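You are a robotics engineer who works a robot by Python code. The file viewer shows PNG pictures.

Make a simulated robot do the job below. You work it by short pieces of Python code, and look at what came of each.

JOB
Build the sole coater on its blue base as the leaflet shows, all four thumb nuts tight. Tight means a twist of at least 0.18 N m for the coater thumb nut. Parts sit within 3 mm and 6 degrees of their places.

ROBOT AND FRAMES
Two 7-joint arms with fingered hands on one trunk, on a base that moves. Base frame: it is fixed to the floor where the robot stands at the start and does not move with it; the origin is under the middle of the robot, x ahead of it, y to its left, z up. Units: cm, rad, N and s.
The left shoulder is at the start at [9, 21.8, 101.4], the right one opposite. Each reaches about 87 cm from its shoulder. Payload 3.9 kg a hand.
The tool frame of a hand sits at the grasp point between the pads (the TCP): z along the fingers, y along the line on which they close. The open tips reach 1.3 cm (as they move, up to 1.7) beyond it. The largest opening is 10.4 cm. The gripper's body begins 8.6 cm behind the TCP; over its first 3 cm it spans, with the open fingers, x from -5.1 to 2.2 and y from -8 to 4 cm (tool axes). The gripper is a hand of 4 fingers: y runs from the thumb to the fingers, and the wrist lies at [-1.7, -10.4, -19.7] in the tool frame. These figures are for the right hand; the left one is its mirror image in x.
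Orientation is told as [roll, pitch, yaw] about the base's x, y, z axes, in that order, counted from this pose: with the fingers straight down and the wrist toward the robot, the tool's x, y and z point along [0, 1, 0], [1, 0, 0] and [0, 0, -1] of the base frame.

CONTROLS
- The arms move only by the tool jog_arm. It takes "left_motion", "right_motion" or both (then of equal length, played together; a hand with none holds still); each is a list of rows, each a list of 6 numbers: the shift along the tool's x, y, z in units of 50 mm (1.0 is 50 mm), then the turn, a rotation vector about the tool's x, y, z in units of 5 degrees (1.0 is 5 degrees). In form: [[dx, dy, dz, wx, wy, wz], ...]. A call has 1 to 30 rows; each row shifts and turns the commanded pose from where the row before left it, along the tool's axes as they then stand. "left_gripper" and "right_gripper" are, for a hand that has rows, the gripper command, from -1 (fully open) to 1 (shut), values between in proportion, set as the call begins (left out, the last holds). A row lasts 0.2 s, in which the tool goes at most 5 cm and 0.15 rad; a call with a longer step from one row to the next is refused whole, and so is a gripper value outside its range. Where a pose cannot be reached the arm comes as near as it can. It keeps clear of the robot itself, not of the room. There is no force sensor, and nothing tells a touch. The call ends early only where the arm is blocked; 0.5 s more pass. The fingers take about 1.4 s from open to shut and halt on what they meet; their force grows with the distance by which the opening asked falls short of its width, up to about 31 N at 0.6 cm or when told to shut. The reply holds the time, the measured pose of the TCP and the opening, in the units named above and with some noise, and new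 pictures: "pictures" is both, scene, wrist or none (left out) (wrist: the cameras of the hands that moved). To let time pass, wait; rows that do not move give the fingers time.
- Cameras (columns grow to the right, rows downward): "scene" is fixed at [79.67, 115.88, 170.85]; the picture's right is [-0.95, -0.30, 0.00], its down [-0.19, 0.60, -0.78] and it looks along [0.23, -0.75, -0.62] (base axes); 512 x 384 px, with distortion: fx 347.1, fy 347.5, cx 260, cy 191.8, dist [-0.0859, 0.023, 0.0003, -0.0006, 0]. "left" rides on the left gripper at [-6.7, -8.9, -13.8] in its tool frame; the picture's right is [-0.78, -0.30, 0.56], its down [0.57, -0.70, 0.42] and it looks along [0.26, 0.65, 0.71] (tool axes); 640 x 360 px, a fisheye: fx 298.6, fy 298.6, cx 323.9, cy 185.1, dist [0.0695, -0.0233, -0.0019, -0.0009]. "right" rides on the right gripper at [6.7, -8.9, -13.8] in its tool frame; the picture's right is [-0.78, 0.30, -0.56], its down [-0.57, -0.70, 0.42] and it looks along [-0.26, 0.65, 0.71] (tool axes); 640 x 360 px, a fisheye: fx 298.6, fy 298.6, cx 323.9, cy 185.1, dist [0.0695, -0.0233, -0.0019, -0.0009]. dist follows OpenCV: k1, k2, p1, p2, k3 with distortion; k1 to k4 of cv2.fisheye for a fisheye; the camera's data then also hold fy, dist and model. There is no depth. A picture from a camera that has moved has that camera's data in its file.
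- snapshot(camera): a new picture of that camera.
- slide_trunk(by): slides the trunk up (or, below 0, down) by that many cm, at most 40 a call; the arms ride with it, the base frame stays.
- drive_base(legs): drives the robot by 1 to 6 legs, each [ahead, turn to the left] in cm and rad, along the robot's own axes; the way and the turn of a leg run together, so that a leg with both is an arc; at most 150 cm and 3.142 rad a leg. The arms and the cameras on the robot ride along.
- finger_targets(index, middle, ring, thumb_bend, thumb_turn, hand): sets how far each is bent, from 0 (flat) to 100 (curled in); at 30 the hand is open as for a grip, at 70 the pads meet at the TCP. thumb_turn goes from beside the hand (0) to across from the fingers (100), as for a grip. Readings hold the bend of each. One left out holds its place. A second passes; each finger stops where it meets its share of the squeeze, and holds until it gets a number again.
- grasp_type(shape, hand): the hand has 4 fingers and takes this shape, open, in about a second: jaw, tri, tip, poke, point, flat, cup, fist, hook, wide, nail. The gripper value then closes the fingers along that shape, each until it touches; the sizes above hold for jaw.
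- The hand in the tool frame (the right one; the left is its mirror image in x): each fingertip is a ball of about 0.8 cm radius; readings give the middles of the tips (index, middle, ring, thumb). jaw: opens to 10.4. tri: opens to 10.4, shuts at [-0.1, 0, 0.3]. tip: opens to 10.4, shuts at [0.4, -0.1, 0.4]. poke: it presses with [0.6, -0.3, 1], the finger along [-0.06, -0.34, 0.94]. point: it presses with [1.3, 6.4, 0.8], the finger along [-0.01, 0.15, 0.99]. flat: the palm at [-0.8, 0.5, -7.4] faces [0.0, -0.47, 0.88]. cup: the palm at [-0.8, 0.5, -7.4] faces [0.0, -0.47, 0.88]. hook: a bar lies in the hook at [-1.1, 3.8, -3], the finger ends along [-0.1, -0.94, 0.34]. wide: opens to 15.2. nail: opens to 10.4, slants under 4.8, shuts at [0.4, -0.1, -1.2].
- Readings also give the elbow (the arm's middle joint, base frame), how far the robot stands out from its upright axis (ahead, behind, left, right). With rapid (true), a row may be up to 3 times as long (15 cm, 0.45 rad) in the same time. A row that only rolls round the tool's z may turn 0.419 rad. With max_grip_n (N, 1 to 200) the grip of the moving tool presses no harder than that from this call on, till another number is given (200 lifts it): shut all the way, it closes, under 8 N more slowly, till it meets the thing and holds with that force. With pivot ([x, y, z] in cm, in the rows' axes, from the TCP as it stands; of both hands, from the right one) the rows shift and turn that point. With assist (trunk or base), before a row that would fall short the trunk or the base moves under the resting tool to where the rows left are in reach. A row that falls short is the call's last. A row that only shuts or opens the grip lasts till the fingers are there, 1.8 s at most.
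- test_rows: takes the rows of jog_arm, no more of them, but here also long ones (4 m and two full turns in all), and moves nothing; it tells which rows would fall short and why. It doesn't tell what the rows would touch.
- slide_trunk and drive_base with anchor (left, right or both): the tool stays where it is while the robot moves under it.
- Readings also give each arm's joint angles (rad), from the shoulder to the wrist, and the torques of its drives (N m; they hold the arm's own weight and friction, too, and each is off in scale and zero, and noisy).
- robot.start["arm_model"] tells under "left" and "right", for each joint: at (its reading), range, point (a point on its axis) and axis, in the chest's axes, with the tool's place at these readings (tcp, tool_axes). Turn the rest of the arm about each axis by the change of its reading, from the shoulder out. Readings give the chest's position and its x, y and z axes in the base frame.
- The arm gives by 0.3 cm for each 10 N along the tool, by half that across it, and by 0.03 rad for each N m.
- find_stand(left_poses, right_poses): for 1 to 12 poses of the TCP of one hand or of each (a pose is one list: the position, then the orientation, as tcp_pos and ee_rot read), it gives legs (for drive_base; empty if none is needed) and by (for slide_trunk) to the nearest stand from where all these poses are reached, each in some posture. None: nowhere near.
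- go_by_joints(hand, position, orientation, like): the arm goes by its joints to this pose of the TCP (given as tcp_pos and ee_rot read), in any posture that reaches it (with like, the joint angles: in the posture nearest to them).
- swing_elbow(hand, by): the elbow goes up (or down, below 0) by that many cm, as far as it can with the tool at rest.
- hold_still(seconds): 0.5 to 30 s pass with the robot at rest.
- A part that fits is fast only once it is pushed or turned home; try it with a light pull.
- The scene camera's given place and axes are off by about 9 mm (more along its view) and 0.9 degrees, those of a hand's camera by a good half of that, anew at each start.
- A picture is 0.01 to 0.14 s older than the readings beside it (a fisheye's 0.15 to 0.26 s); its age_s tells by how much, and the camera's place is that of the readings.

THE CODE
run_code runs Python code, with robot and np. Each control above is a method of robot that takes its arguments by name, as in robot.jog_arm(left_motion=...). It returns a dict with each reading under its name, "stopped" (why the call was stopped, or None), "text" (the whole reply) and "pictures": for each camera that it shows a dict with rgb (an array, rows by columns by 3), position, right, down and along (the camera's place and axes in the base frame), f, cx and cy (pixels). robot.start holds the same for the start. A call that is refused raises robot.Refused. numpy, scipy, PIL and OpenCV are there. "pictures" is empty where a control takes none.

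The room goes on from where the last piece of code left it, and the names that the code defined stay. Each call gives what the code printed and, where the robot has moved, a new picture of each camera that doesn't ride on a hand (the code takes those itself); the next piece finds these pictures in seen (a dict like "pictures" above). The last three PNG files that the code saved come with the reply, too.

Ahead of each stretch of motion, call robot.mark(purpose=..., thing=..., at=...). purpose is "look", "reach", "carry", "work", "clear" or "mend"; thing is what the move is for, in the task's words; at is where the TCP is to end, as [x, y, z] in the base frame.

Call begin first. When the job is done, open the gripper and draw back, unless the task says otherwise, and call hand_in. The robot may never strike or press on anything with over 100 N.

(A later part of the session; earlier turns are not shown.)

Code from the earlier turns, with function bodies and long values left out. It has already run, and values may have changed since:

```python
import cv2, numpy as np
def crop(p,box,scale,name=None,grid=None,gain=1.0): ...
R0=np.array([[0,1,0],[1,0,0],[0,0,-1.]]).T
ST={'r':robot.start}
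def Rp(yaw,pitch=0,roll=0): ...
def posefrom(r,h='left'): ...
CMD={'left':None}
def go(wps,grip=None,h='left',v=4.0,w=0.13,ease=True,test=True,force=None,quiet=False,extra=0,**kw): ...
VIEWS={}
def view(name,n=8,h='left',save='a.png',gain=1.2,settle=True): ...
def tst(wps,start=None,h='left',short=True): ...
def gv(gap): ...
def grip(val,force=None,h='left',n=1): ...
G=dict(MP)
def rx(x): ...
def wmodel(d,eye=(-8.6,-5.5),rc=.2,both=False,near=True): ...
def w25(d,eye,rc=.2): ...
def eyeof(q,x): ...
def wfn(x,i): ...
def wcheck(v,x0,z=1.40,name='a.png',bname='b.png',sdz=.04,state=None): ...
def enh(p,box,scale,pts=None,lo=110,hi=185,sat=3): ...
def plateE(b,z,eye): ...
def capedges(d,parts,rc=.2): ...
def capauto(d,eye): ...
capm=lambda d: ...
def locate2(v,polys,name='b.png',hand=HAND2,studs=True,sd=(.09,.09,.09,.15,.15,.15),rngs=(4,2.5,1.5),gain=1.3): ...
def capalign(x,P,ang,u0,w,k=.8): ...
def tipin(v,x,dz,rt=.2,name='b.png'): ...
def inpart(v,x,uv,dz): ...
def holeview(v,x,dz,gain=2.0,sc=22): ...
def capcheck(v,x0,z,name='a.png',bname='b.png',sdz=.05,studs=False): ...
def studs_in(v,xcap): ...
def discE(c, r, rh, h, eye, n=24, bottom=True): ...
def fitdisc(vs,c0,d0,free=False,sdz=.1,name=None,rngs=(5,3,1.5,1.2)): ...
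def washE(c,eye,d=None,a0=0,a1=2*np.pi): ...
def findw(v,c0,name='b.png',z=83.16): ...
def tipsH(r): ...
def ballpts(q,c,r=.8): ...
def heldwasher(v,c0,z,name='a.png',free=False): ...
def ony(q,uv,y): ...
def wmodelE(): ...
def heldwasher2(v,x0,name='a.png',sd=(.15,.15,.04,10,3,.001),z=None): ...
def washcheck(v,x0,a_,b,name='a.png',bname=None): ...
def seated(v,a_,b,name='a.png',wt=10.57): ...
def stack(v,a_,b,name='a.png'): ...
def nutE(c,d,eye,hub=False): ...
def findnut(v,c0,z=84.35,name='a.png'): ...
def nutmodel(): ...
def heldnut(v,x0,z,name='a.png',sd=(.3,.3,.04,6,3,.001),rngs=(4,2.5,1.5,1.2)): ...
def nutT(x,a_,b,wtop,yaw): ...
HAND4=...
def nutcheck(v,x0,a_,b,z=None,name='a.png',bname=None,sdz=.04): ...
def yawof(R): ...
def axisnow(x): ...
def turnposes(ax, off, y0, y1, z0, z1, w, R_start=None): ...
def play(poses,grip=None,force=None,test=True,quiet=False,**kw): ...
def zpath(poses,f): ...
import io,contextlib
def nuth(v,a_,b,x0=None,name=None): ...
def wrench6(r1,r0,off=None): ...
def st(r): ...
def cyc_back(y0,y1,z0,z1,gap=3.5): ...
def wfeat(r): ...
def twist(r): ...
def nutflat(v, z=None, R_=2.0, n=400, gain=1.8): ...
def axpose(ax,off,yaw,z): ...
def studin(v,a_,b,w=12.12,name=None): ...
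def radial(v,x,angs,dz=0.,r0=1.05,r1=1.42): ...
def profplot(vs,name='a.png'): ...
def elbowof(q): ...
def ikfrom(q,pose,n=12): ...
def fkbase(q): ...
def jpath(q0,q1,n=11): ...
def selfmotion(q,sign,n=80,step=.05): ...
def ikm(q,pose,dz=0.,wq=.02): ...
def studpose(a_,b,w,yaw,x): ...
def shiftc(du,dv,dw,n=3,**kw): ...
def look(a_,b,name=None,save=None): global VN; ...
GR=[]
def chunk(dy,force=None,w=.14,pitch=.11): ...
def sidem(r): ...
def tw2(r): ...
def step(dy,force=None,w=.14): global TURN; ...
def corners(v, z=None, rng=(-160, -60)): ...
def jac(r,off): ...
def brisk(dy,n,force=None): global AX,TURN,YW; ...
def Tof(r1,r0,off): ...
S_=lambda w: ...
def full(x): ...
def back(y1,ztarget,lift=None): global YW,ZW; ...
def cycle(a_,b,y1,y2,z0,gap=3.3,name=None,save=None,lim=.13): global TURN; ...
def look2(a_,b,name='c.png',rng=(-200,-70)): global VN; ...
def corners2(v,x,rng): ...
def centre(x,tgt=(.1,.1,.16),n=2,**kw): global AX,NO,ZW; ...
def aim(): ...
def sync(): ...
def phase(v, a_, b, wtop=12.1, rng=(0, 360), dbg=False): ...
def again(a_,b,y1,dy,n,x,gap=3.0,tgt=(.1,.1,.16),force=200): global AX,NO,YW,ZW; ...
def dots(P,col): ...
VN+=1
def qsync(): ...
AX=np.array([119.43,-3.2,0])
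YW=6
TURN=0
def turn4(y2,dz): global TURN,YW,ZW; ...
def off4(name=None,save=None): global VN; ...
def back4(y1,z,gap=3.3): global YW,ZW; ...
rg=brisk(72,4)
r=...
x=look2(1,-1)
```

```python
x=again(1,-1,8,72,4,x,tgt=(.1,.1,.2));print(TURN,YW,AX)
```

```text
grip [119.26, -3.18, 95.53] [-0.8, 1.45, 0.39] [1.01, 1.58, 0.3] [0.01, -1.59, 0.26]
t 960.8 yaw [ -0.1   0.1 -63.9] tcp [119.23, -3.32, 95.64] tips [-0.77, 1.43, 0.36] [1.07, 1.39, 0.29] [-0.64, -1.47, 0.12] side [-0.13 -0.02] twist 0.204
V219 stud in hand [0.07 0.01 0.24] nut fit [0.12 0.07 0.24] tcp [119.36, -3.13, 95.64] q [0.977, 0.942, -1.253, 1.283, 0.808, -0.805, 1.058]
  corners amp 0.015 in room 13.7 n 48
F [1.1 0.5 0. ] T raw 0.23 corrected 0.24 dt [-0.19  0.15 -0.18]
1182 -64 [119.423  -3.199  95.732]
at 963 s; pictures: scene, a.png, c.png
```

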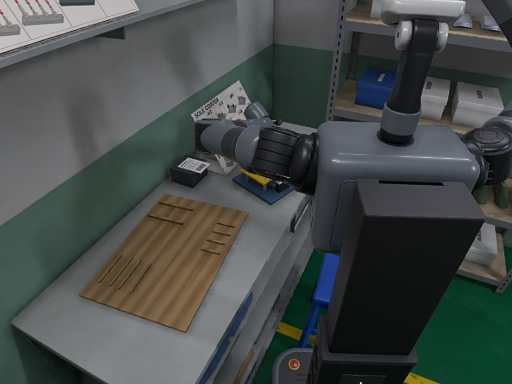

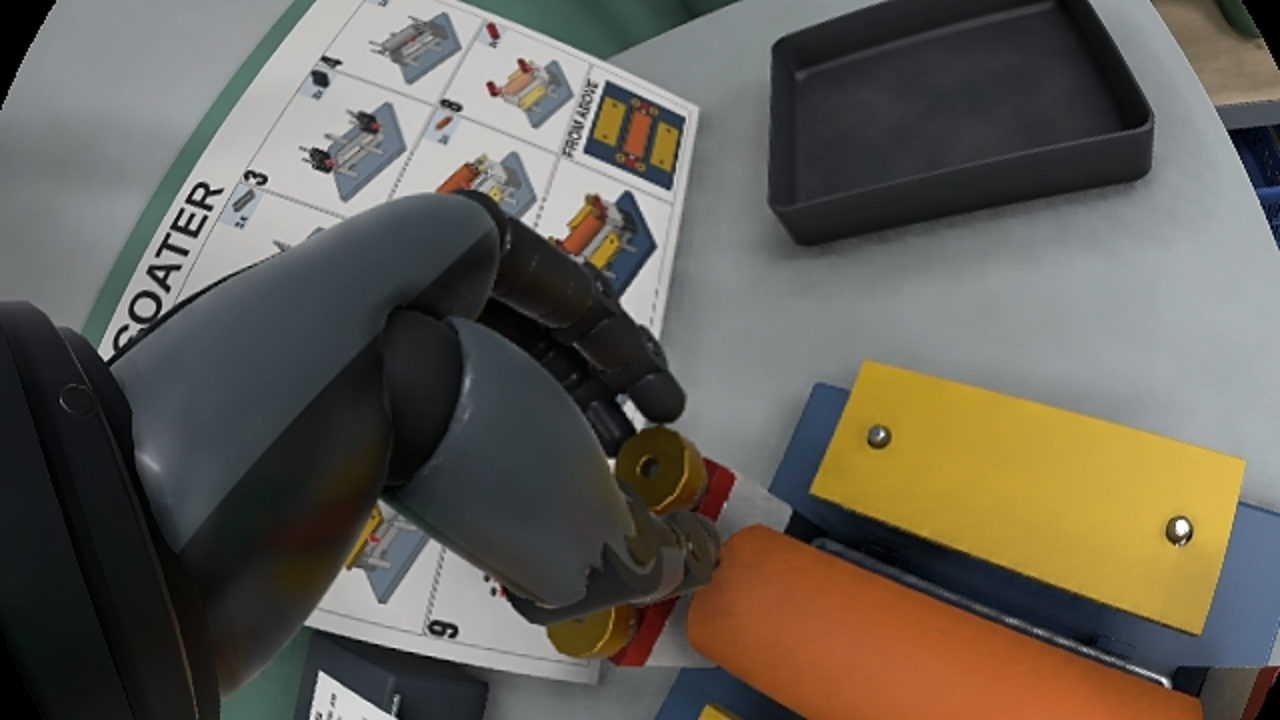

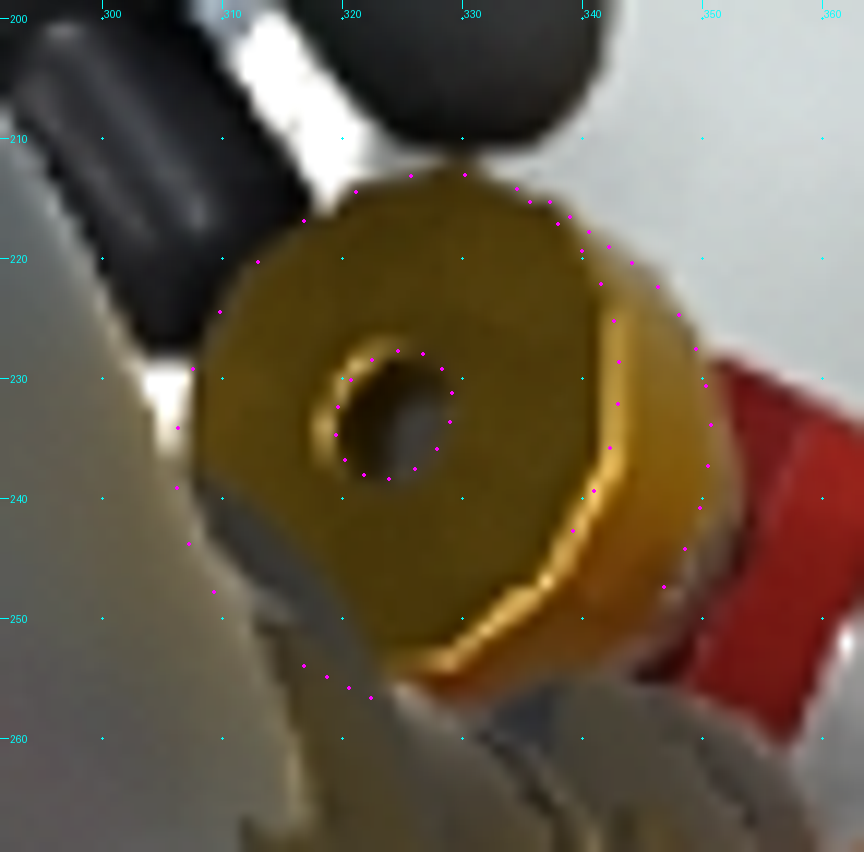

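```python
x=again(1,-1,-10,54,3,x,tgt=(.1,.1,.24));print(TURN,YW,AX)
```

```text
grip [119.31, -3.31, 95.53] [-0.85, 1.61, 0.42] [1.07, 1.38, 0.28] [0.02, -1.69, 0.17]
t 967.9 yaw [  0.3   0.1 -63.5] tcp [119.66, -3.12, 95.46] tips [-0.78, 1.5, 0.31] [1.16, 0.84, 0.19] [-1.15, -1.58, 0.22] side [-1.58 -1.84] twist 0.257
V220 stud in hand [-0.11  0.08  0.14] nut fit [-0.1   0.1   0.14] tcp [119.31, -3.4, 95.54] q [0.983, 0.934, -1.26, 1.274, 0.805, -0.805, 1.065]
  corners amp 0.018 in room 4.7 n 51
F [ 8.  -7.3 -0.5] T raw 0.34 corrected 0.21 dt [-0.41  2.3   0.09]
1236 -64 [119.45   -3.389  95.582]
at 970 s; pictures: scene, a.png, c.png
```

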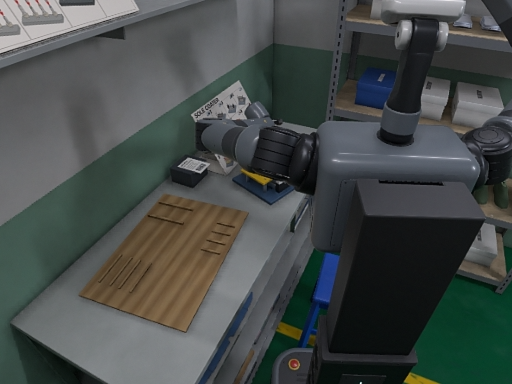

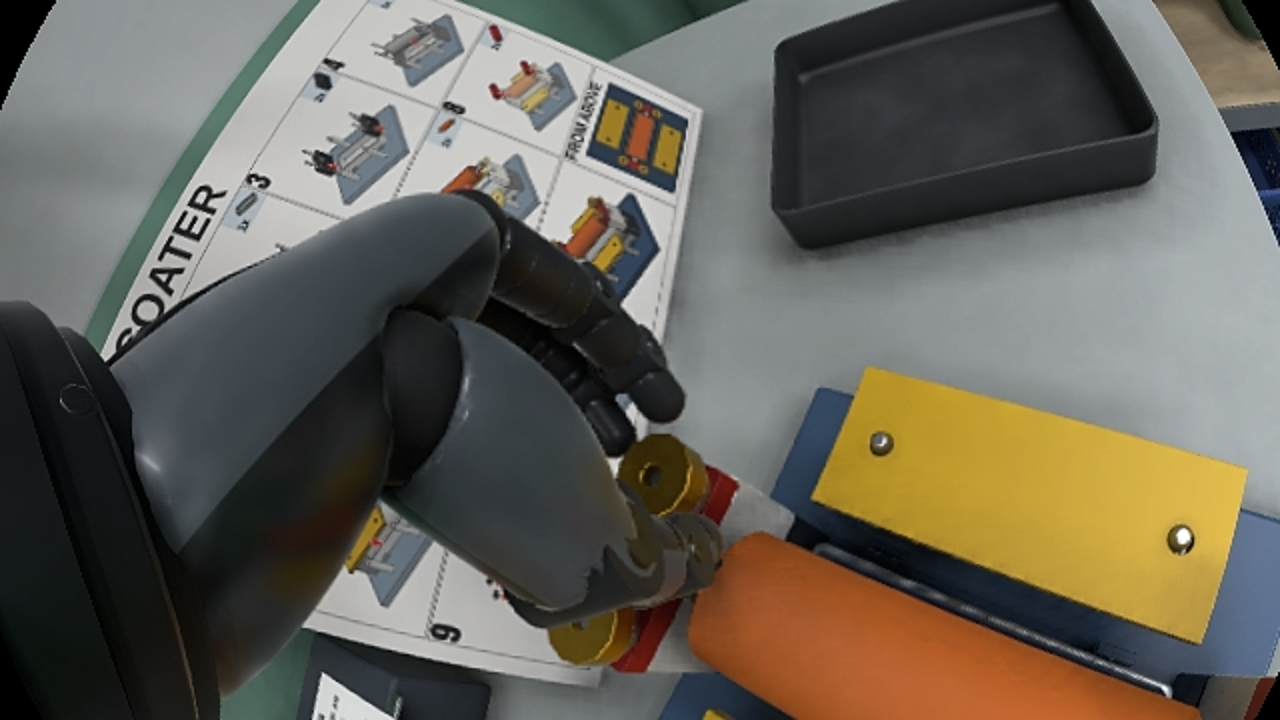

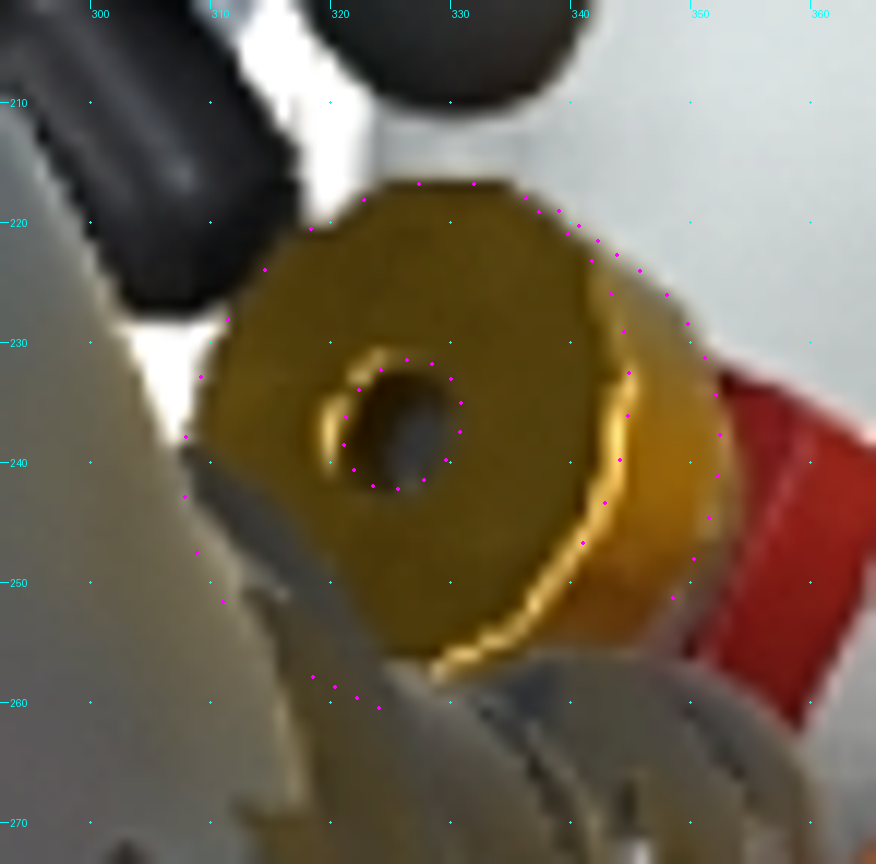

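```python
for T_,r in GR:
    t=r['left_fingertips']
    if abs(t[3][0])>.25 or tw2(r)>.12:
        print('t %.0f'%r['time_s'],T_,'tcp',r['left_tcp_pos'],'yaw %.0f'%np.degrees(r['left_ee_rot'][2]),'q6 %.2f'%r['left_joint angles'][5],'idx',t[0],'mid',t[1],'th',t[3],'side',sidem(r).round(2),'tw %.2f raw %.2f'%(tw2(r),twist(r)))
for v in ['V218','V219','V220']:
    try:
        phase(v,1,1,rng=(20,200))
    except Exception as e: print(e)
```

```text
t 644 1198.0 tcp [121.65, 1.28, 95.83] yaw -45 q6 -0.80 idx [-0.86, 1.86, 0.35] mid [1.13, 1.24, 0.26] th [-0.11, -1.48, 0.18] side [ 0.11 -1.73] tw 0.13 raw 0.28
t 649 1238.0 tcp [121.09, 1.01, 95.69] yaw -85 q6 -0.22 idx [-0.82, 1.22, 0.24] mid [1.04, 1.69, 0.29] th [-0.48, -1.24, 0.24] side [-0.15  0.79] tw 0.11 raw 0.05
t 654 1261.0 tcp [121.62, 0.98, 95.71] yaw -115 q6 -0.65 idx [-0.86, 1.54, 0.4] mid [1.08, 1.38, 0.29] th [-0.34, -1.67, 0.13] side [ 0.16 -0.88] tw 0.13 raw 0.21
t 655 1284.0 tcp [121.65, 0.98, 95.7] yaw -138 q6 -1.10 idx [-0.86, 1.54, 0.4] mid [1.08, 1.38, 0.29] th [-0.34, -1.67, 0.13] side [ 0.03 -1.05] tw 0.19 raw 0.29
t 663 1347.0 tcp [121.33, 1.13, 95.65] yaw -138 q6 -1.09 idx [-0.8, 1.24, 0.23] mid [1.05, 1.42, 0.28] th [-0.58, -1.52, 0.18] side [-0.65  2.13] tw 0.26 raw 0.08
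t 764 1150 tcp [106.28, 9.14, 95.58] yaw -125 q6 0.15 idx [-0.69, 1.71, 0.35] mid [1.12, 1.41, 0.41] th [-0.11, -1.7, 0.37] side [-1.01 -0.29] tw 0.32 raw 0.35
t 780 1222 tcp [106.17, 8.97, 95.61] yaw -53 q6 -0.99 idx [-0.83, 1.53, 0.42] mid [1.08, 1.36, 0.31] th [-0.36, -1.59, 0.17] side [-0.44 -0.57] tw 0.09 raw 0.14
t 787 1294 tcp [106.25, 9.15, 95.43] yaw -52 q6 -0.99 idx [-0.75, 1.57, 0.43] mid [1.13, 1.03, 0.16] th [-0.75, -1.61, 0.2] side [-0.33 -0.86] tw 0.27 raw 0.35
t 817 1582 tcp [104.15, 5.02, 95.51] yaw -74 q6 -0.68 idx [-0.8, 1.65, 0.43] mid [1.07, 1.16, 0.21] th [-0.61, -1.62, 0.24] side [-0.95 -0.91] tw 0.16 raw 0.24
t 825 1654 tcp [103.06, 4.65, 95.64] yaw -76 q6 -0.68 idx [-0.69, 0.53, -0.01] mid [1.07, 1.53, 0.39] th [-0.58, -0.77, 0.05] side [0.06 4.02] tw 0.00 raw -0.33
t 832 1698 tcp [104.09, 4.97, 95.63] yaw -74 q6 -0.69 idx [-0.83, 1.63, 0.55] mid [1.19, 1.22, 0.26] th [-0.51, -1.62, 0.13] side [-0.24 -0.51] tw 0.15 raw 0.19
t 961 1182 tcp [119.23, -3.32, 95.64] yaw -64 q6 -0.81 idx [-0.77, 1.43, 0.36] mid [1.07, 1.39, 0.29] th [-0.64, -1.47, 0.12] side [-0.13 -0.02] tw 0.20 raw 0.21
t 968 1236 tcp [119.66, -3.12, 95.46] yaw -63 q6 -0.81 idx [-0.78, 1.5, 0.31] mid [1.16, 0.84, 0.19] th [-1.15, -1.58, 0.22] side [-1.58 -1.84] tw 0.26 raw 0.42
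V218 (1, 1) amp 0.017 phase 28.4 mad 0.005
V219 (1, 1) amp 0.014 phase 27.8 mad 0.007
V220 (1, 1) amp 0.019 phase 29.1 mad 0.011
at 970 s; pictures: none, as the robot has not moved
```

```python
for k in ['V192','V193','V194','V195','V196','V197','V198','V199','V200']:
    with contextlib.redirect_stdout(io.StringIO()):
        Hc=locate2(k,[],name=None,hand=HAND4,studs=False);s=Hc[1].T@(np.array([-G['sa'],-G['sb'],12.1])-Hc[0])
        xx=heldnut(k,[*s,3.5,-1.5,0],s[2],None,sd=(.3,.3,.03,.001,.001,.001))
    rd=VIEWS[k]['read'];print(k,'t %.0f'%rd['time_s'],'yaw %.0f'%np.degrees(rd['left_ee_rot'][2]),'gap',rd['left_finger_gap'],'in hand',xx[:3].round(2),end='');corners2(k,xx,(-200,-70))
for T_,r in GR:
    if 785<r['time_s']<835:
        t=r['left_fingertips'];print('t %.0f'%r['time_s'],T_,'yaw %.0f'%np.degrees(r['left_ee_rot'][2]),'th',t[3],'side',sidem(r).round(2),'tw %.2f raw %.2f'%(tw2(r),twist(r)))
```

```text
V192 t 782 yaw -53 gap 3.12 in hand [ 1.99 -4.07  0.1 ]  corners amp 0.016 in room 5.3 n 41
V193 t 789 yaw -53 gap 3.18 in hand [ 1.86 -4.07  0.29]  corners amp 0.016 in room 5.2 n 41
V194 t 792 yaw -3 gap 3.46 in hand [0.27 0.11 0.24]  corners amp 0.021 in room 14.9 n 20
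V195 t 796 yaw -75 gap 3.26 in hand [0.06 0.14 0.18]  corners amp 0.013 in room 23.8 n 51
V196 t 804 yaw -75 gap 3.19 in hand [-0.    0.14  0.27]  corners amp 0.012 in room 16.9 n 54
V197 t 811 yaw -75 gap 3.06 in hand [-0.05  0.07  0.16]  corners amp 0.017 in room 9.0 n 52
V198 t 820 yaw -74 gap 3.15 in hand [-0.12  0.2   0.25]  corners amp 0.013 in room 29.6 n 50
V199 t 828 yaw -75 gap 3.25 in hand [-0.01 -0.02  0.22]  corners amp 0.012 in room 15.5 n 55
V200 t 834 yaw -75 gap 3.11 in hand [0.06 0.19 0.25]  corners amp 0.014 in room 16.8 n 55
t 787 1294 yaw -52 th [-0.75, -1.61, 0.2] side [-0.33 -0.86] tw 0.27 raw 0.35
t 794 1366 yaw -75 th [0.04, -1.61, 0.24] side [-0.37  0.3 ] tw -0.01 raw -0.03
t 802 1438 yaw -75 th [-0.07, -1.57, 0.25] side [-0.49 -0.45] tw -0.01 raw 0.03
t 810 1510 yaw -75 th [-0.17, -1.71, 0.17] side [-0.13  0.04] tw 0.03 raw 0.03
t 817 1582 yaw -74 th [-0.61, -1.62, 0.24] side [-0.95 -0.91] tw 0.16 raw 0.24
t 825 1654 yaw -76 th [-0.58, -0.77, 0.05] side [0.06 4.02] tw 0.00 raw -0.33
t 832 1698 yaw -74 th [-0.51, -1.62, 0.13] side [-0.24 -0.51] tw 0.15 raw 0.19
at 970 s; pictures: none, as the robot has not moved
```

```python
robot.mark(purpose="reach",thing="second thumb nut",at=[121.5,0.8,95.6])
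qsync();p0=CMD['left'][0].copy();AX=np.array([121.55,0.82,0]);NO=np.array([.1,.1,.24]);y1=-2;z1=95.6
pe,_=axpose(AX,NO,y1,z1)
fx=[0,0,.08,.3,.58,.85,1,1,1,1];zz=[.9,1.8,2.2,2.3,2.3,2.2,1.9,1.2,.45,0];fy=[.04,.15,.28,.41,.54,.67,.80,.92,.99,1]
ps=[(np.r_[p0[:2]+(pe[:2]-p0[:2])*a,z1+h],Rp(YW+(y1-YW)*c)) for a,h,c in zip(fx,zz,fy)]
print(p0,pe)
```

```text
[119.291  -3.375  95.63 ] [121.447   0.724  95.6  ]
at 970 s; pictures: scene
```

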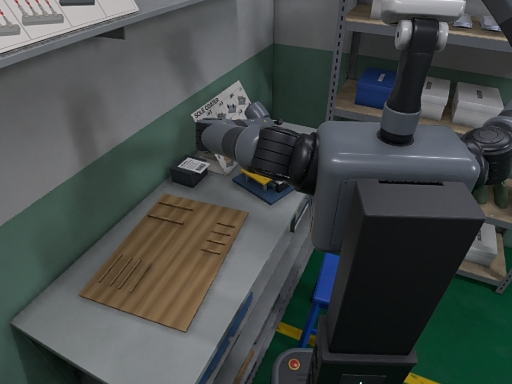

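```python
AX=np.array([121.52,0.77,0]);pe,_=axpose(AX,NO,y1,z1)
ps=[(np.r_[p0[:2]+(pe[:2]-p0[:2])*a,z1+h],Rp(YW+(y1-YW)*c)) for a,h,c in zip(fx,zz,fy)]
r=play(ps,grip=gv(3.4))
if r is not None:
    YW=y1;ZW=z1;x=look2(1,1);phase('V%d'%(VN-1),1,-1,rng=(0,360))
```

```text
t 972.2 rows 10 tcp [121.51, 0.62, 95.55] [-0.3  0.2 -2.6] err [ 0.09 -0.05 -0.05] gap 3.5 tips [-0.98, 2.58, 0.39] [-0.03, -2.55, 0.2] elbow [113.92, 37.12, 122.47]
V221 stud in hand [0.11 0.3  0.25] nut fit [0.12 0.3  0.25] tcp [121.49, 0.6, 95.58] q [1.004, 0.733, -1.182, 1.114, 0.693, -1.494, 1.95]
  corners amp 0.018 in room 2.4 n 41
V221 (1, -1) amp 0.015 phase 4.2 mad 0.011
at 973 s; pictures: scene, a.png, c.png
```

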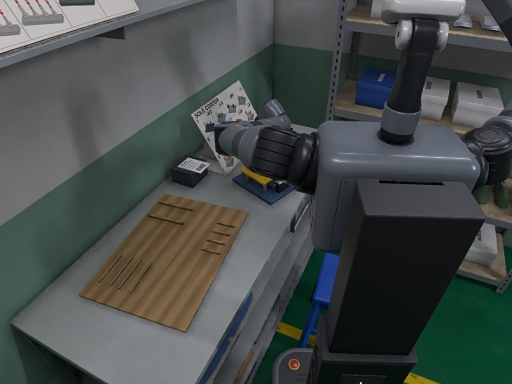

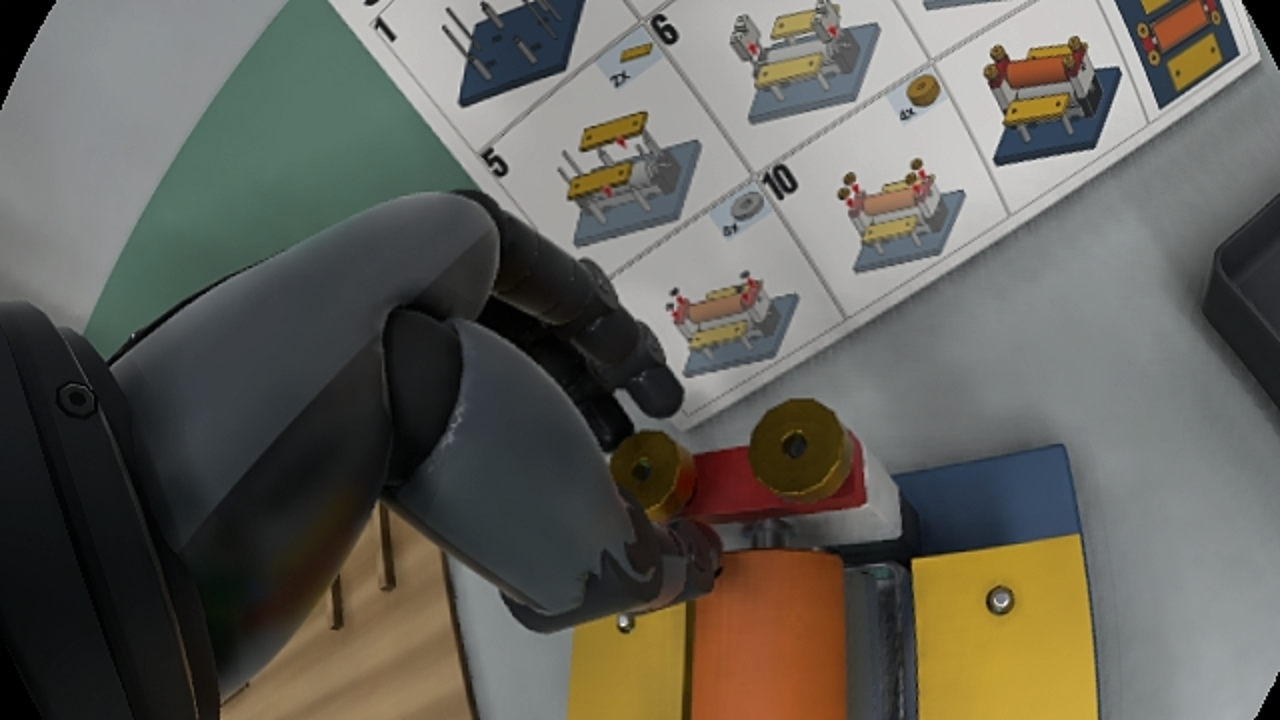

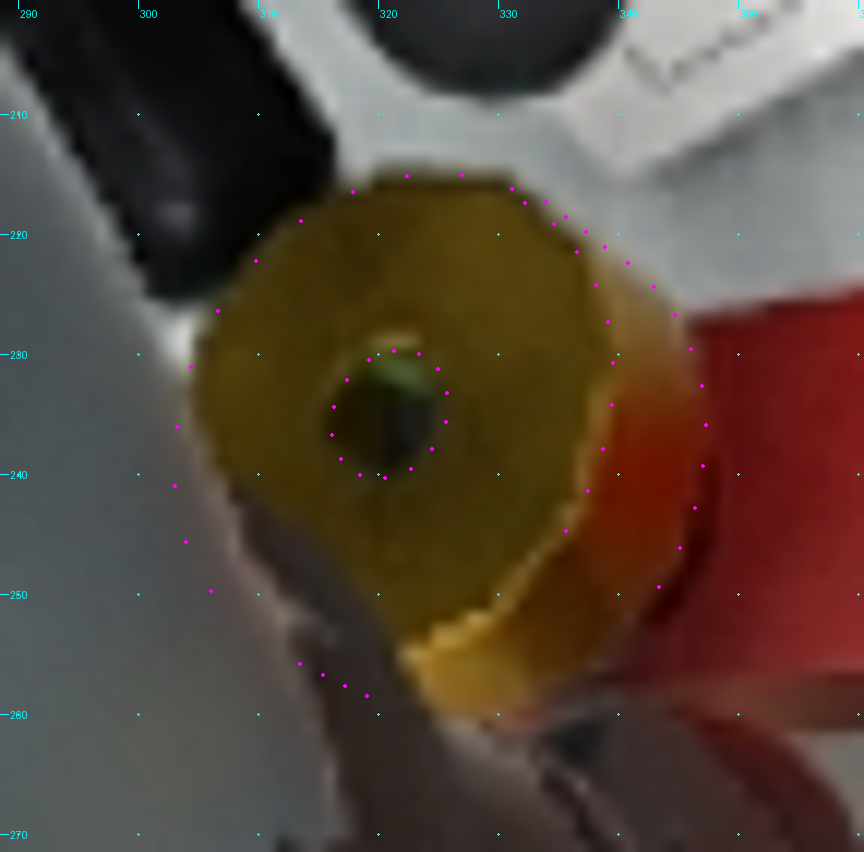

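```python
robot.mark(purpose="work",thing="second thumb nut",at=[121.55,0.75,95.6])
x=again(1,1,-2,52,3,x,tgt=(.12,.13,.24));print(YW,AX)
```

```text
grip [121.37, 0.76, 95.57] [-0.83, 1.45, 0.4] [1.18, 1.34, 0.44] [0.05, -1.56, 0.15]
t 976.0 yaw [  0.3  -0.1 -54.1] tcp [121.53, 0.76, 95.51] tips [-0.81, 1.23, 0.37] [1.07, 1.23, 0.27] [-0.96, -1.36, 0.28] side [-0.09 -0.56] twist 0.264
V222 stud in hand [-0.    0.06  0.19] nut fit [-0.03  0.06  0.19] tcp [121.55, 0.82, 95.68] q [0.916, 1.056, -1.246, 1.438, 0.712, -0.906, 1.297]
  corners amp 0.011 in room 2.7 n 59
F [-1.2 -1.6  1.8] T raw 0.32 corrected 0.29 dt [-0.09  0.59 -0.19]
-54 [121.551   0.968  95.6  ]
at 978 s; pictures: scene, a.png, c.png
```

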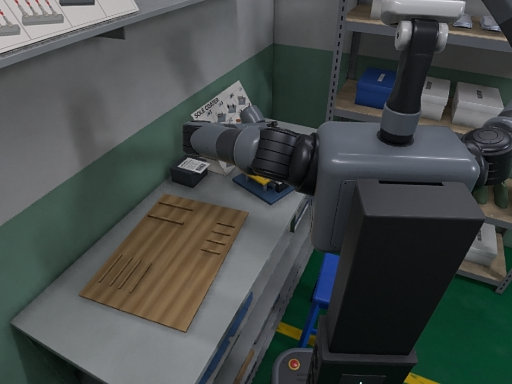

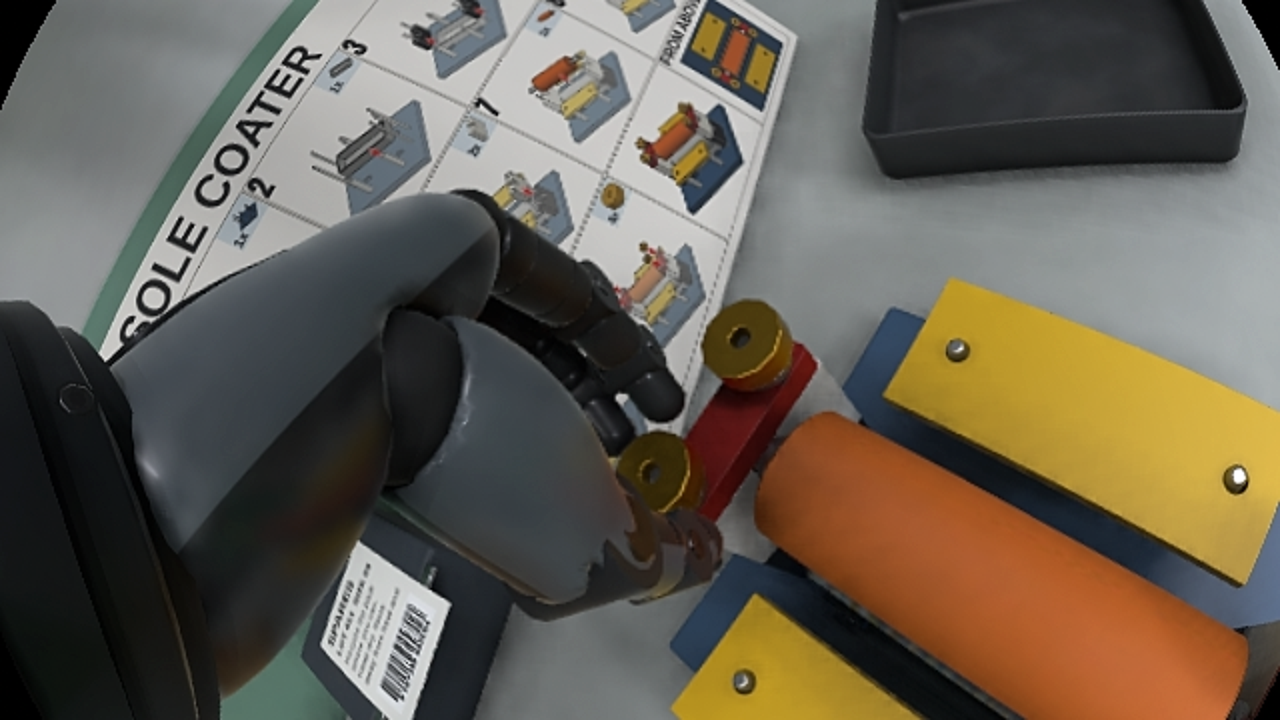

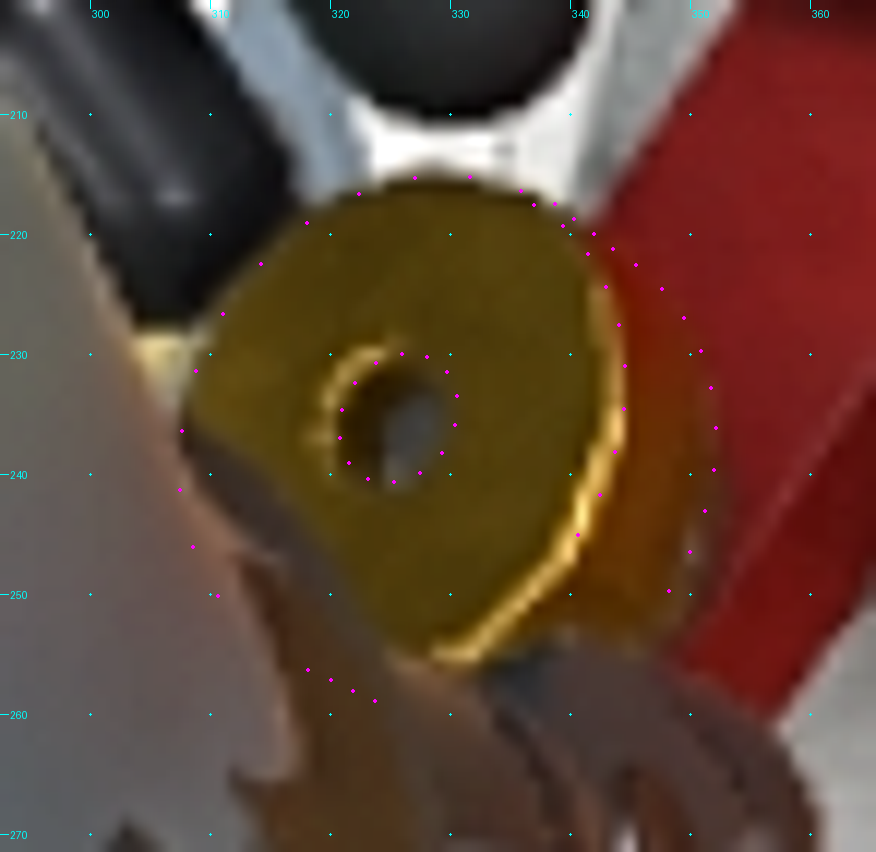

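```python
r=robot.hold_still(seconds=0.5);ST['r']=r
print(r['time_s'],r['left_tcp_pos'],np.degrees(r['left_ee_rot']).round(1),r['left_finger_gap'],r['left_elbow'],r['left_joint angles'])
print('right',r['right_tcp_pos'],r['right_finger_gap'])
phase('V221',1,-1,rng=(0,360));phase('V222',1,-1,rng=(0,360))
print(G)
qsync();p0=CMD['left'][0].copy()
for tgt,yw in [([112,12,114],-50),([110,16,116],-60),([108,18,116],-70)]:
    print(tgt,yw,tst([(p0+[0,0,4],Rp(YW)),(tgt,Rp(yw))]))
```

```text
978.5 [121.54, 0.82, 95.68] [ -0.1   0.1 -54.3] 3.0 [120.08, 43.87, 124.93] [0.916, 1.056, -1.246, 1.438, 0.712, -0.906, 1.297]
right [68.44, 7.83, 144.44] 10.38
V221 (1, -1) amp 0.015 phase 4.2 mad 0.011
V222 (1, -1) amp 0.018 phase 4.0 mad 0.012
{'x': 112.81000694183939, 'y': 2.8814533162873857, 'z': 83.78315382799084, 'yaw': -27.769363015743362, 'sa': 8.680359577963435, 'sb': 2.2949615328715183, 'sh': 11.752656270835699, 'pa': 4.991255133110762, 'pb': 6.57569597961449, 'ph': 5.488119432748366, 'pinh': 6.583556353652333, 'ca': 11.43601882180925, 'cb': 9.901474543613643, 'rs': 0.29, 'rp': 0.6778724314867384, 'ew': -0.05, 'bt': 1.489810519975744, 'l0': -4.478987651308238, 'l1': 4.543366434937972, 'l2': -8.185084333495597, 'l3': -9.413666085435189}
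[112, 12, 114] -50 ok
[110, 16, 116] -60 ok
[108, 18, 116] -70 ok
at 979 s; pictures: scene
```

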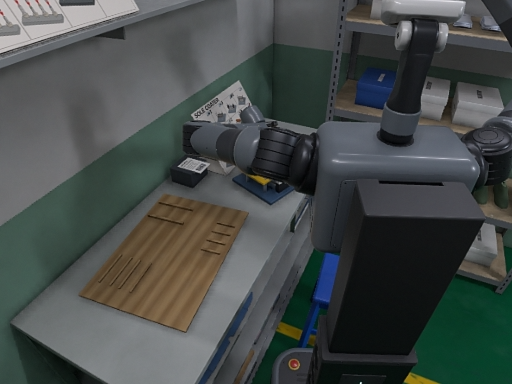

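```python
robot.mark(purpose="clear",thing="sole coater",at=[109,12,110])
r=go([(p0+[0,0,4.5],Rp(YW)),(np.array([109,12,110.]),Rp(-58))],grip=-1,v=3.0)
view('FIN',8,save='a.png');phase('FIN',1,-1);phase('FIN',1,1);phase('FIN',-1,-1);phase('FIN',-1,1)
s=robot.snapshot(camera='scene')['pictures']['scene']
from PIL import Image
Image.fromarray(s['rgb']).resize((1280,960),Image.LANCZOS).save('b.png')
```

```text
t 980.8 rows 9 tcp [109.14, 12.13, 110.02] [ -0.2  -0.2 -58.4] err [0.14 0.13 0.02] gap 9.67 q [0.937, 1.461, -1.089, 2.272, 0.81, -1.272, 1.501] elbow [123.78, 51.77, 132.71]
FIN (1, -1) amp 0.023 phase 9.3 mad 0.017
FIN (1, 1) amp 0.012 phase 2.3 mad 0.013
FIN (-1, -1) amp 0.019 phase 18.9 mad 0.010
FIN (-1, 1) amp 0.014 phase 26.5 mad 0.011
at 985 s; pictures: scene, a.png, b.png
```

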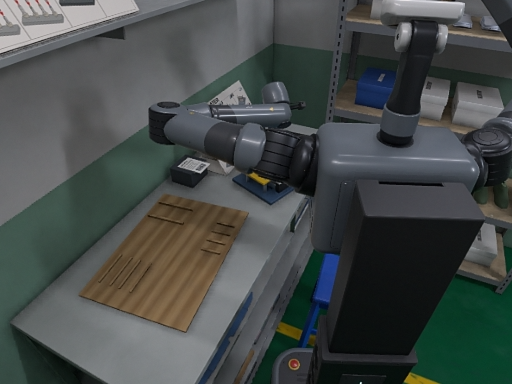

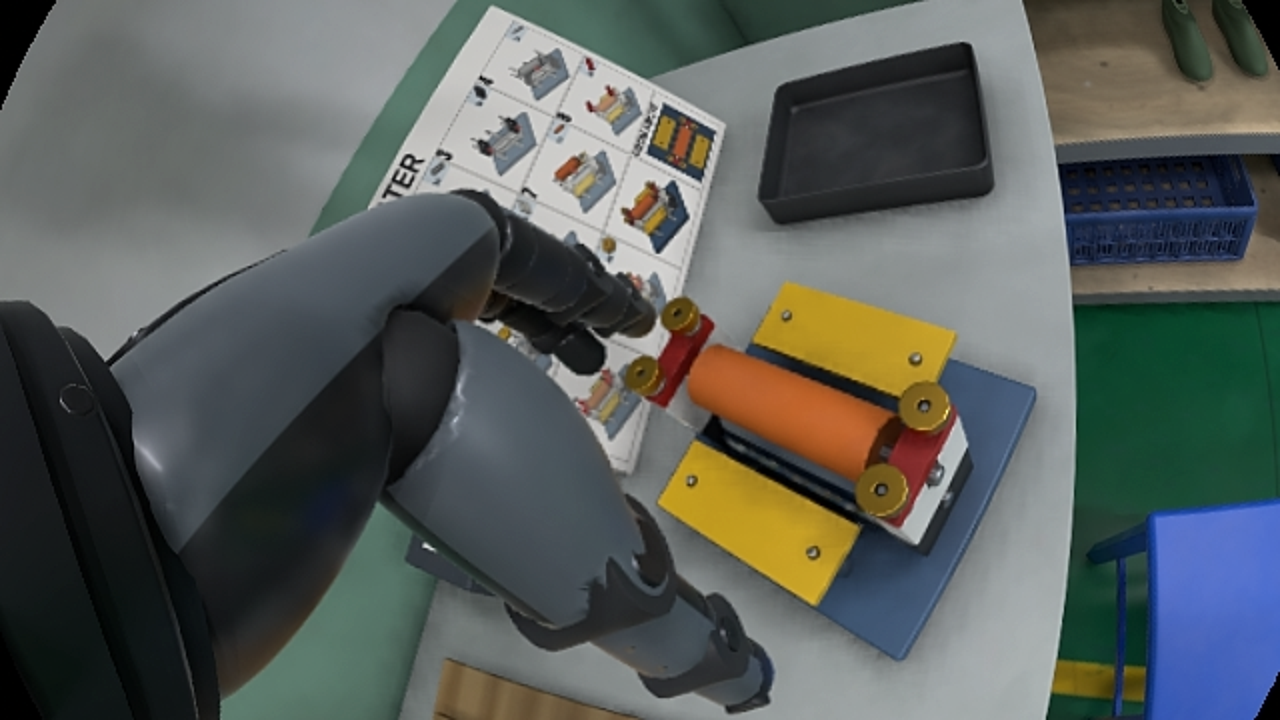

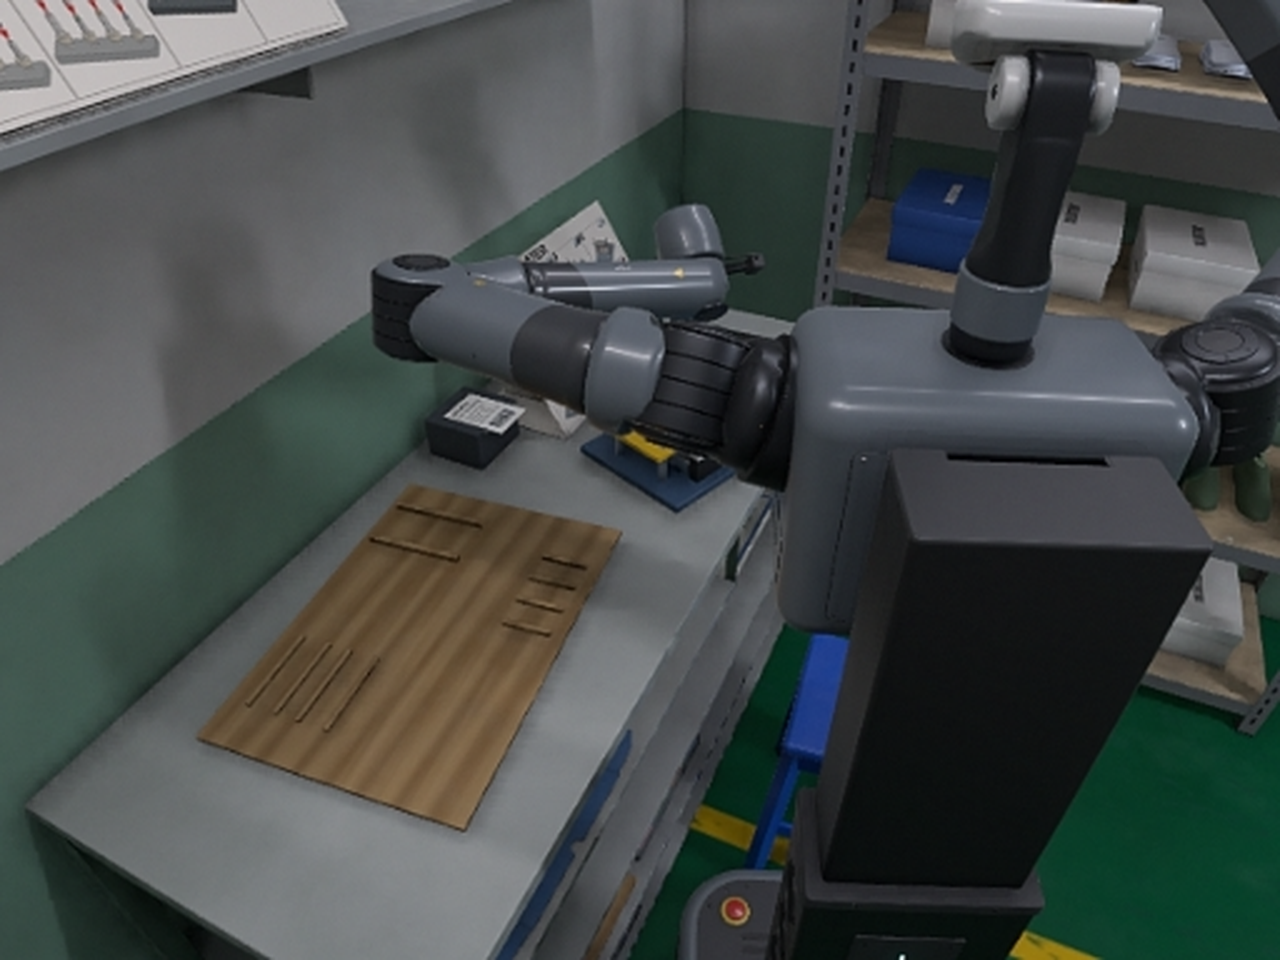

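```python
view('FIN2',24,save=None)
for a_,b in [(-1,-1),(-1,1),(1,1),(1,-1)]:
    for rg_ in [(0,360),(90,270)]: phase('FIN2',a_,b,rng=rg_)
    with contextlib.redirect_stdout(io.StringIO()): Hc=locate2('FIN2',[],name=None,hand=HAND4,studs=False)
    s=Hc[1].T@(np.array([a_*G['sa'],b*G['sb'],12.1])-Hc[0])
    try: nuth('FIN2',a_,b,[*s,3.5,-1.5,0],name=None)
    except Exception as e: print('nuth',e)
crop(VIEWS['FIN2'],(300,130,530,340),4,'a.png',None,1.2)
print(ST['r']['left_finger_gap'],ST['r']['right_finger_gap'])
```

```text
FIN2 (-1, -1) amp 0.018 phase 18.3 mad 0.010
FIN2 (-1, -1) amp 0.011 phase 24.8 mad 0.005
FIN2 top w 12.205 miss [-0.021 -0.023] free fit [-8.691 -2.327 12.175] in hand [  3.61  -8.17 -14.17] hand [-7.62  6.59 26.35]
FIN2 (-1, 1) amp 0.014 phase 26.1 mad 0.012
FIN2 (-1, 1) amp 0.027 phase 28.5 mad 0.008
FIN2 top w 12.039 miss [-0.01  -0.025] free fit [-8.707  2.276 12.088] in hand [  1.28  -4.21 -14.33] hand [-7.62  6.59 26.35]
FIN2 (1, 1) amp 0.011 phase 2.1 mad 0.014
FIN2 (1, 1) amp 0.021 phase 7.2 mad 0.013
FIN2 top w 12.182 miss [0.009 0.065] free fit [ 8.827  2.341 12.041] in hand [ 16.18   4.73 -14.15] hand [-7.62  6.59 26.35]
FIN2 (1, -1) amp 0.024 phase 10.7 mad 0.014
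FIN2 (1, -1) amp 0.011 phase 7.5 mad 0.007
FIN2 top w 12.216 miss [0.011 0.035] free fit [ 8.797 -2.292 12.107] in hand [ 18.54   0.75 -14.13] hand [-7.62  6.59 26.35]
9.67 10.38
at 994 s; pictures: scene, a.png
```

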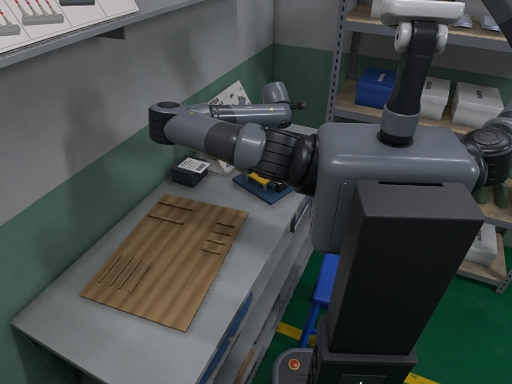

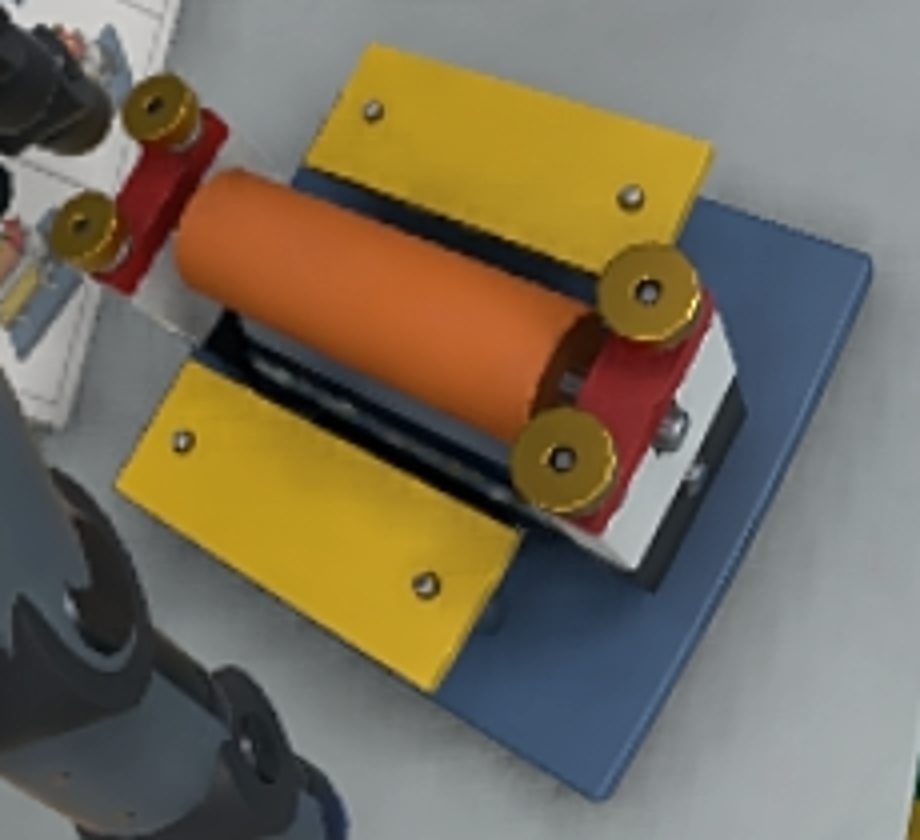

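```python
def gr(t): return min(GR,key=lambda g:abs(g[1]['time_s']-t))[1]
for nm,t,v in [('nut1 free',794,'V195'),('nut1 free',802,'V196'),('nut1 free',810,'V197'),('nut1',817,'V198'),('nut1',832,'V200'),('nut3',787,'V193'),('nut4',961,'V219'),('nut4',968,'V220'),('nut2',976,'V222')]:
    r=gr(t);print(nm,t,'thumb',r['left_fingertips'][3][0],'tw2 %.2f'%tw2(r),end=' | ');Tof(r,VIEWS[v]['read'],[.05,.1])
```

```text
nut1 free 794 thumb 0.04 tw2 -0.01 | F [1.7 1.1 1.2] T raw 0.01 corrected 0.03 dt [-0.2  -0.35 -0.01]
nut1 free 802 thumb -0.07 tw2 -0.01 | F [ 3.7 -2.2 -0.4] T raw 0.06 corrected 0.02 dt [-0.35  0.33  0.07]
nut1 free 810 thumb -0.17 tw2 0.03 | F [ 2.3 -0.1 -1.1] T raw 0.05 corrected 0.05 dt [-0.13 -0.06 -0.02]
nut1 817 thumb -0.61 tw2 0.16 | F [ 7.2 -4.2 -0.9] T raw 0.25 corrected 0.17 dt [-0.78  0.63  0.02]
nut1 832 thumb -0.51 tw2 0.15 | F [ 2.  -2.1 -0.2] T raw 0.18 corrected 0.14 dt [-0.34  0.44 -0.05]
nut3 787 thumb -0.75 tw2 0.27 | F [ 2.5 -3.4  0.3] T raw 0.37 corrected 0.30 dt [-0.76  0.59 -0.15]
nut4 961 thumb -0.64 tw2 0.20 | F [1.1 0.5 0. ] T raw 0.23 corrected 0.24 dt [-0.19  0.15 -0.18]
nut4 968 thumb -1.15 tw2 0.25 | F [ 8.  -7.3 -0.5] T raw 0.34 corrected 0.21 dt [-0.41  2.3   0.09]
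nut2 976 thumb -0.96 tw2 0.26 | F [-1.2 -1.6  1.8] T raw 0.32 corrected 0.29 dt [-0.09  0.59 -0.19]
at 994 s; pictures: none, as the robot has not moved
```

```python
axs=[]
for k in ['V194','V195','V196','V197','V198','V199','V200']:
    with contextlib.redirect_stdout(io.StringIO()):
        Hc=locate2(k,[],name=None,hand=HAND4,studs=False);s=Hc[1].T@(np.array([-G['sa'],-G['sb'],12.1])-Hc[0])
        xx=heldnut(k,[*s,3.5,-1.5,0],s[2],None,sd=(.3,.3,.03,.001,.001,.001))
    pm,Rm=posefrom(VIEWS[k]['read']);axs.append(pm+Rm@R0@np.array(xx[:3]))
axs=np.array(axs);print(axs.round(2),axs.mean(0).round(2))
AX=axs.mean(0);NO=np.array([.12,.13,.24]);y1=-8;z1=AX[2]+NO[2]
pe,_=axpose(AX,NO,y1,z1);print(pe)
assert 95.4<z1<95.8 and axs.std(0).max()<.2
robot.mark(purpose="reach",thing="first thumb nut",at=[round(float(c),1) for c in pe])
qsync()
r=go([(pe+[0,0,4.],Rp(y1-4)),(pe+[0,0,1.6],Rp(y1)),(pe,Rp(y1))],grip=gv(3.5),v=2.2,w=.14)
if r is not None:
    YW=y1;ZW=z1;x=look2(-1,-1);phase('V%d'%(VN-1),-1,1,rng=(0,360))
```

```text
[[104.2    4.95  95.8 ]
 [104.09   4.77  95.79]
 [104.09   4.81  95.8 ]
 [104.08   4.93  95.84]
 [104.14   4.9   95.82]
 [103.99   4.87  95.76]
 [104.08   4.79  95.83]] [104.1    4.86  95.8 ]
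[103.958   4.747  96.044]
Traceback (most recent call last):
  File "code327", line 10, in <module>
    assert 95.4<z1<95.8 and axs.std(0).max()<.2
           ^^^^^^^^^^^^^^^^^^^^^^^^^^^^^^^^^^^^
AssertionError
at 994 s; pictures: none, as the robot has not moved
```

```python
z1=AX[2]-NO[2];pe,_=axpose(AX,NO,y1,z1);print(pe)
assert 95.4<z1<95.8 and axs.std(0).max()<.2
robot.mark(purpose="reach",thing="first thumb nut",at=[round(float(c),1) for c in pe])
qsync()
r=go([(pe+[0,0,4.5],Rp(y1-4)),(pe+[0,0,2.2],Rp(y1)),(pe,Rp(y1))],grip=gv(3.5),v=2.0,w=.14)
if r is not None:
    YW=y1;ZW=z1;x=look2(-1,-1);phase('V%d'%(VN-1),-1,1,rng=(0,360))
```

```text
[103.958   4.747  95.564]
t 996.6 rows 10 tcp [103.77, 4.84, 95.74] [ 0.  -0.2 -8.4] err [-0.19  0.09  0.18] gap 3.39 q [1.005, 0.696, -1.292, 1.569, 0.695, -1.758, 2.264] elbow [112.82, 36.69, 121.36]
V223 stud in hand [0.08 0.17 0.2 ] nut fit [0.11 0.13 0.2 ] tcp [103.8, 4.82, 95.72] q [1.005, 0.696, -1.292, 1.569, 0.695, -1.756, 2.264]
  corners amp 0.034 in room 19.6 n 45
numpy/_core/fromnumeric.py:3860: RuntimeWarning: Mean of empty slice.
  return _methods._mean(a, axis=axis, dtype=dtype,
numpy/_core/_methods.py:144: RuntimeWarning: invalid value encountered in scalar divide
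  ret = ret.dtype.type(ret / rcount)
V223 (-1, 1) amp 0.029 phase 14.7 mad nan
at 997 s; pictures: scene, a.png, c.png
```

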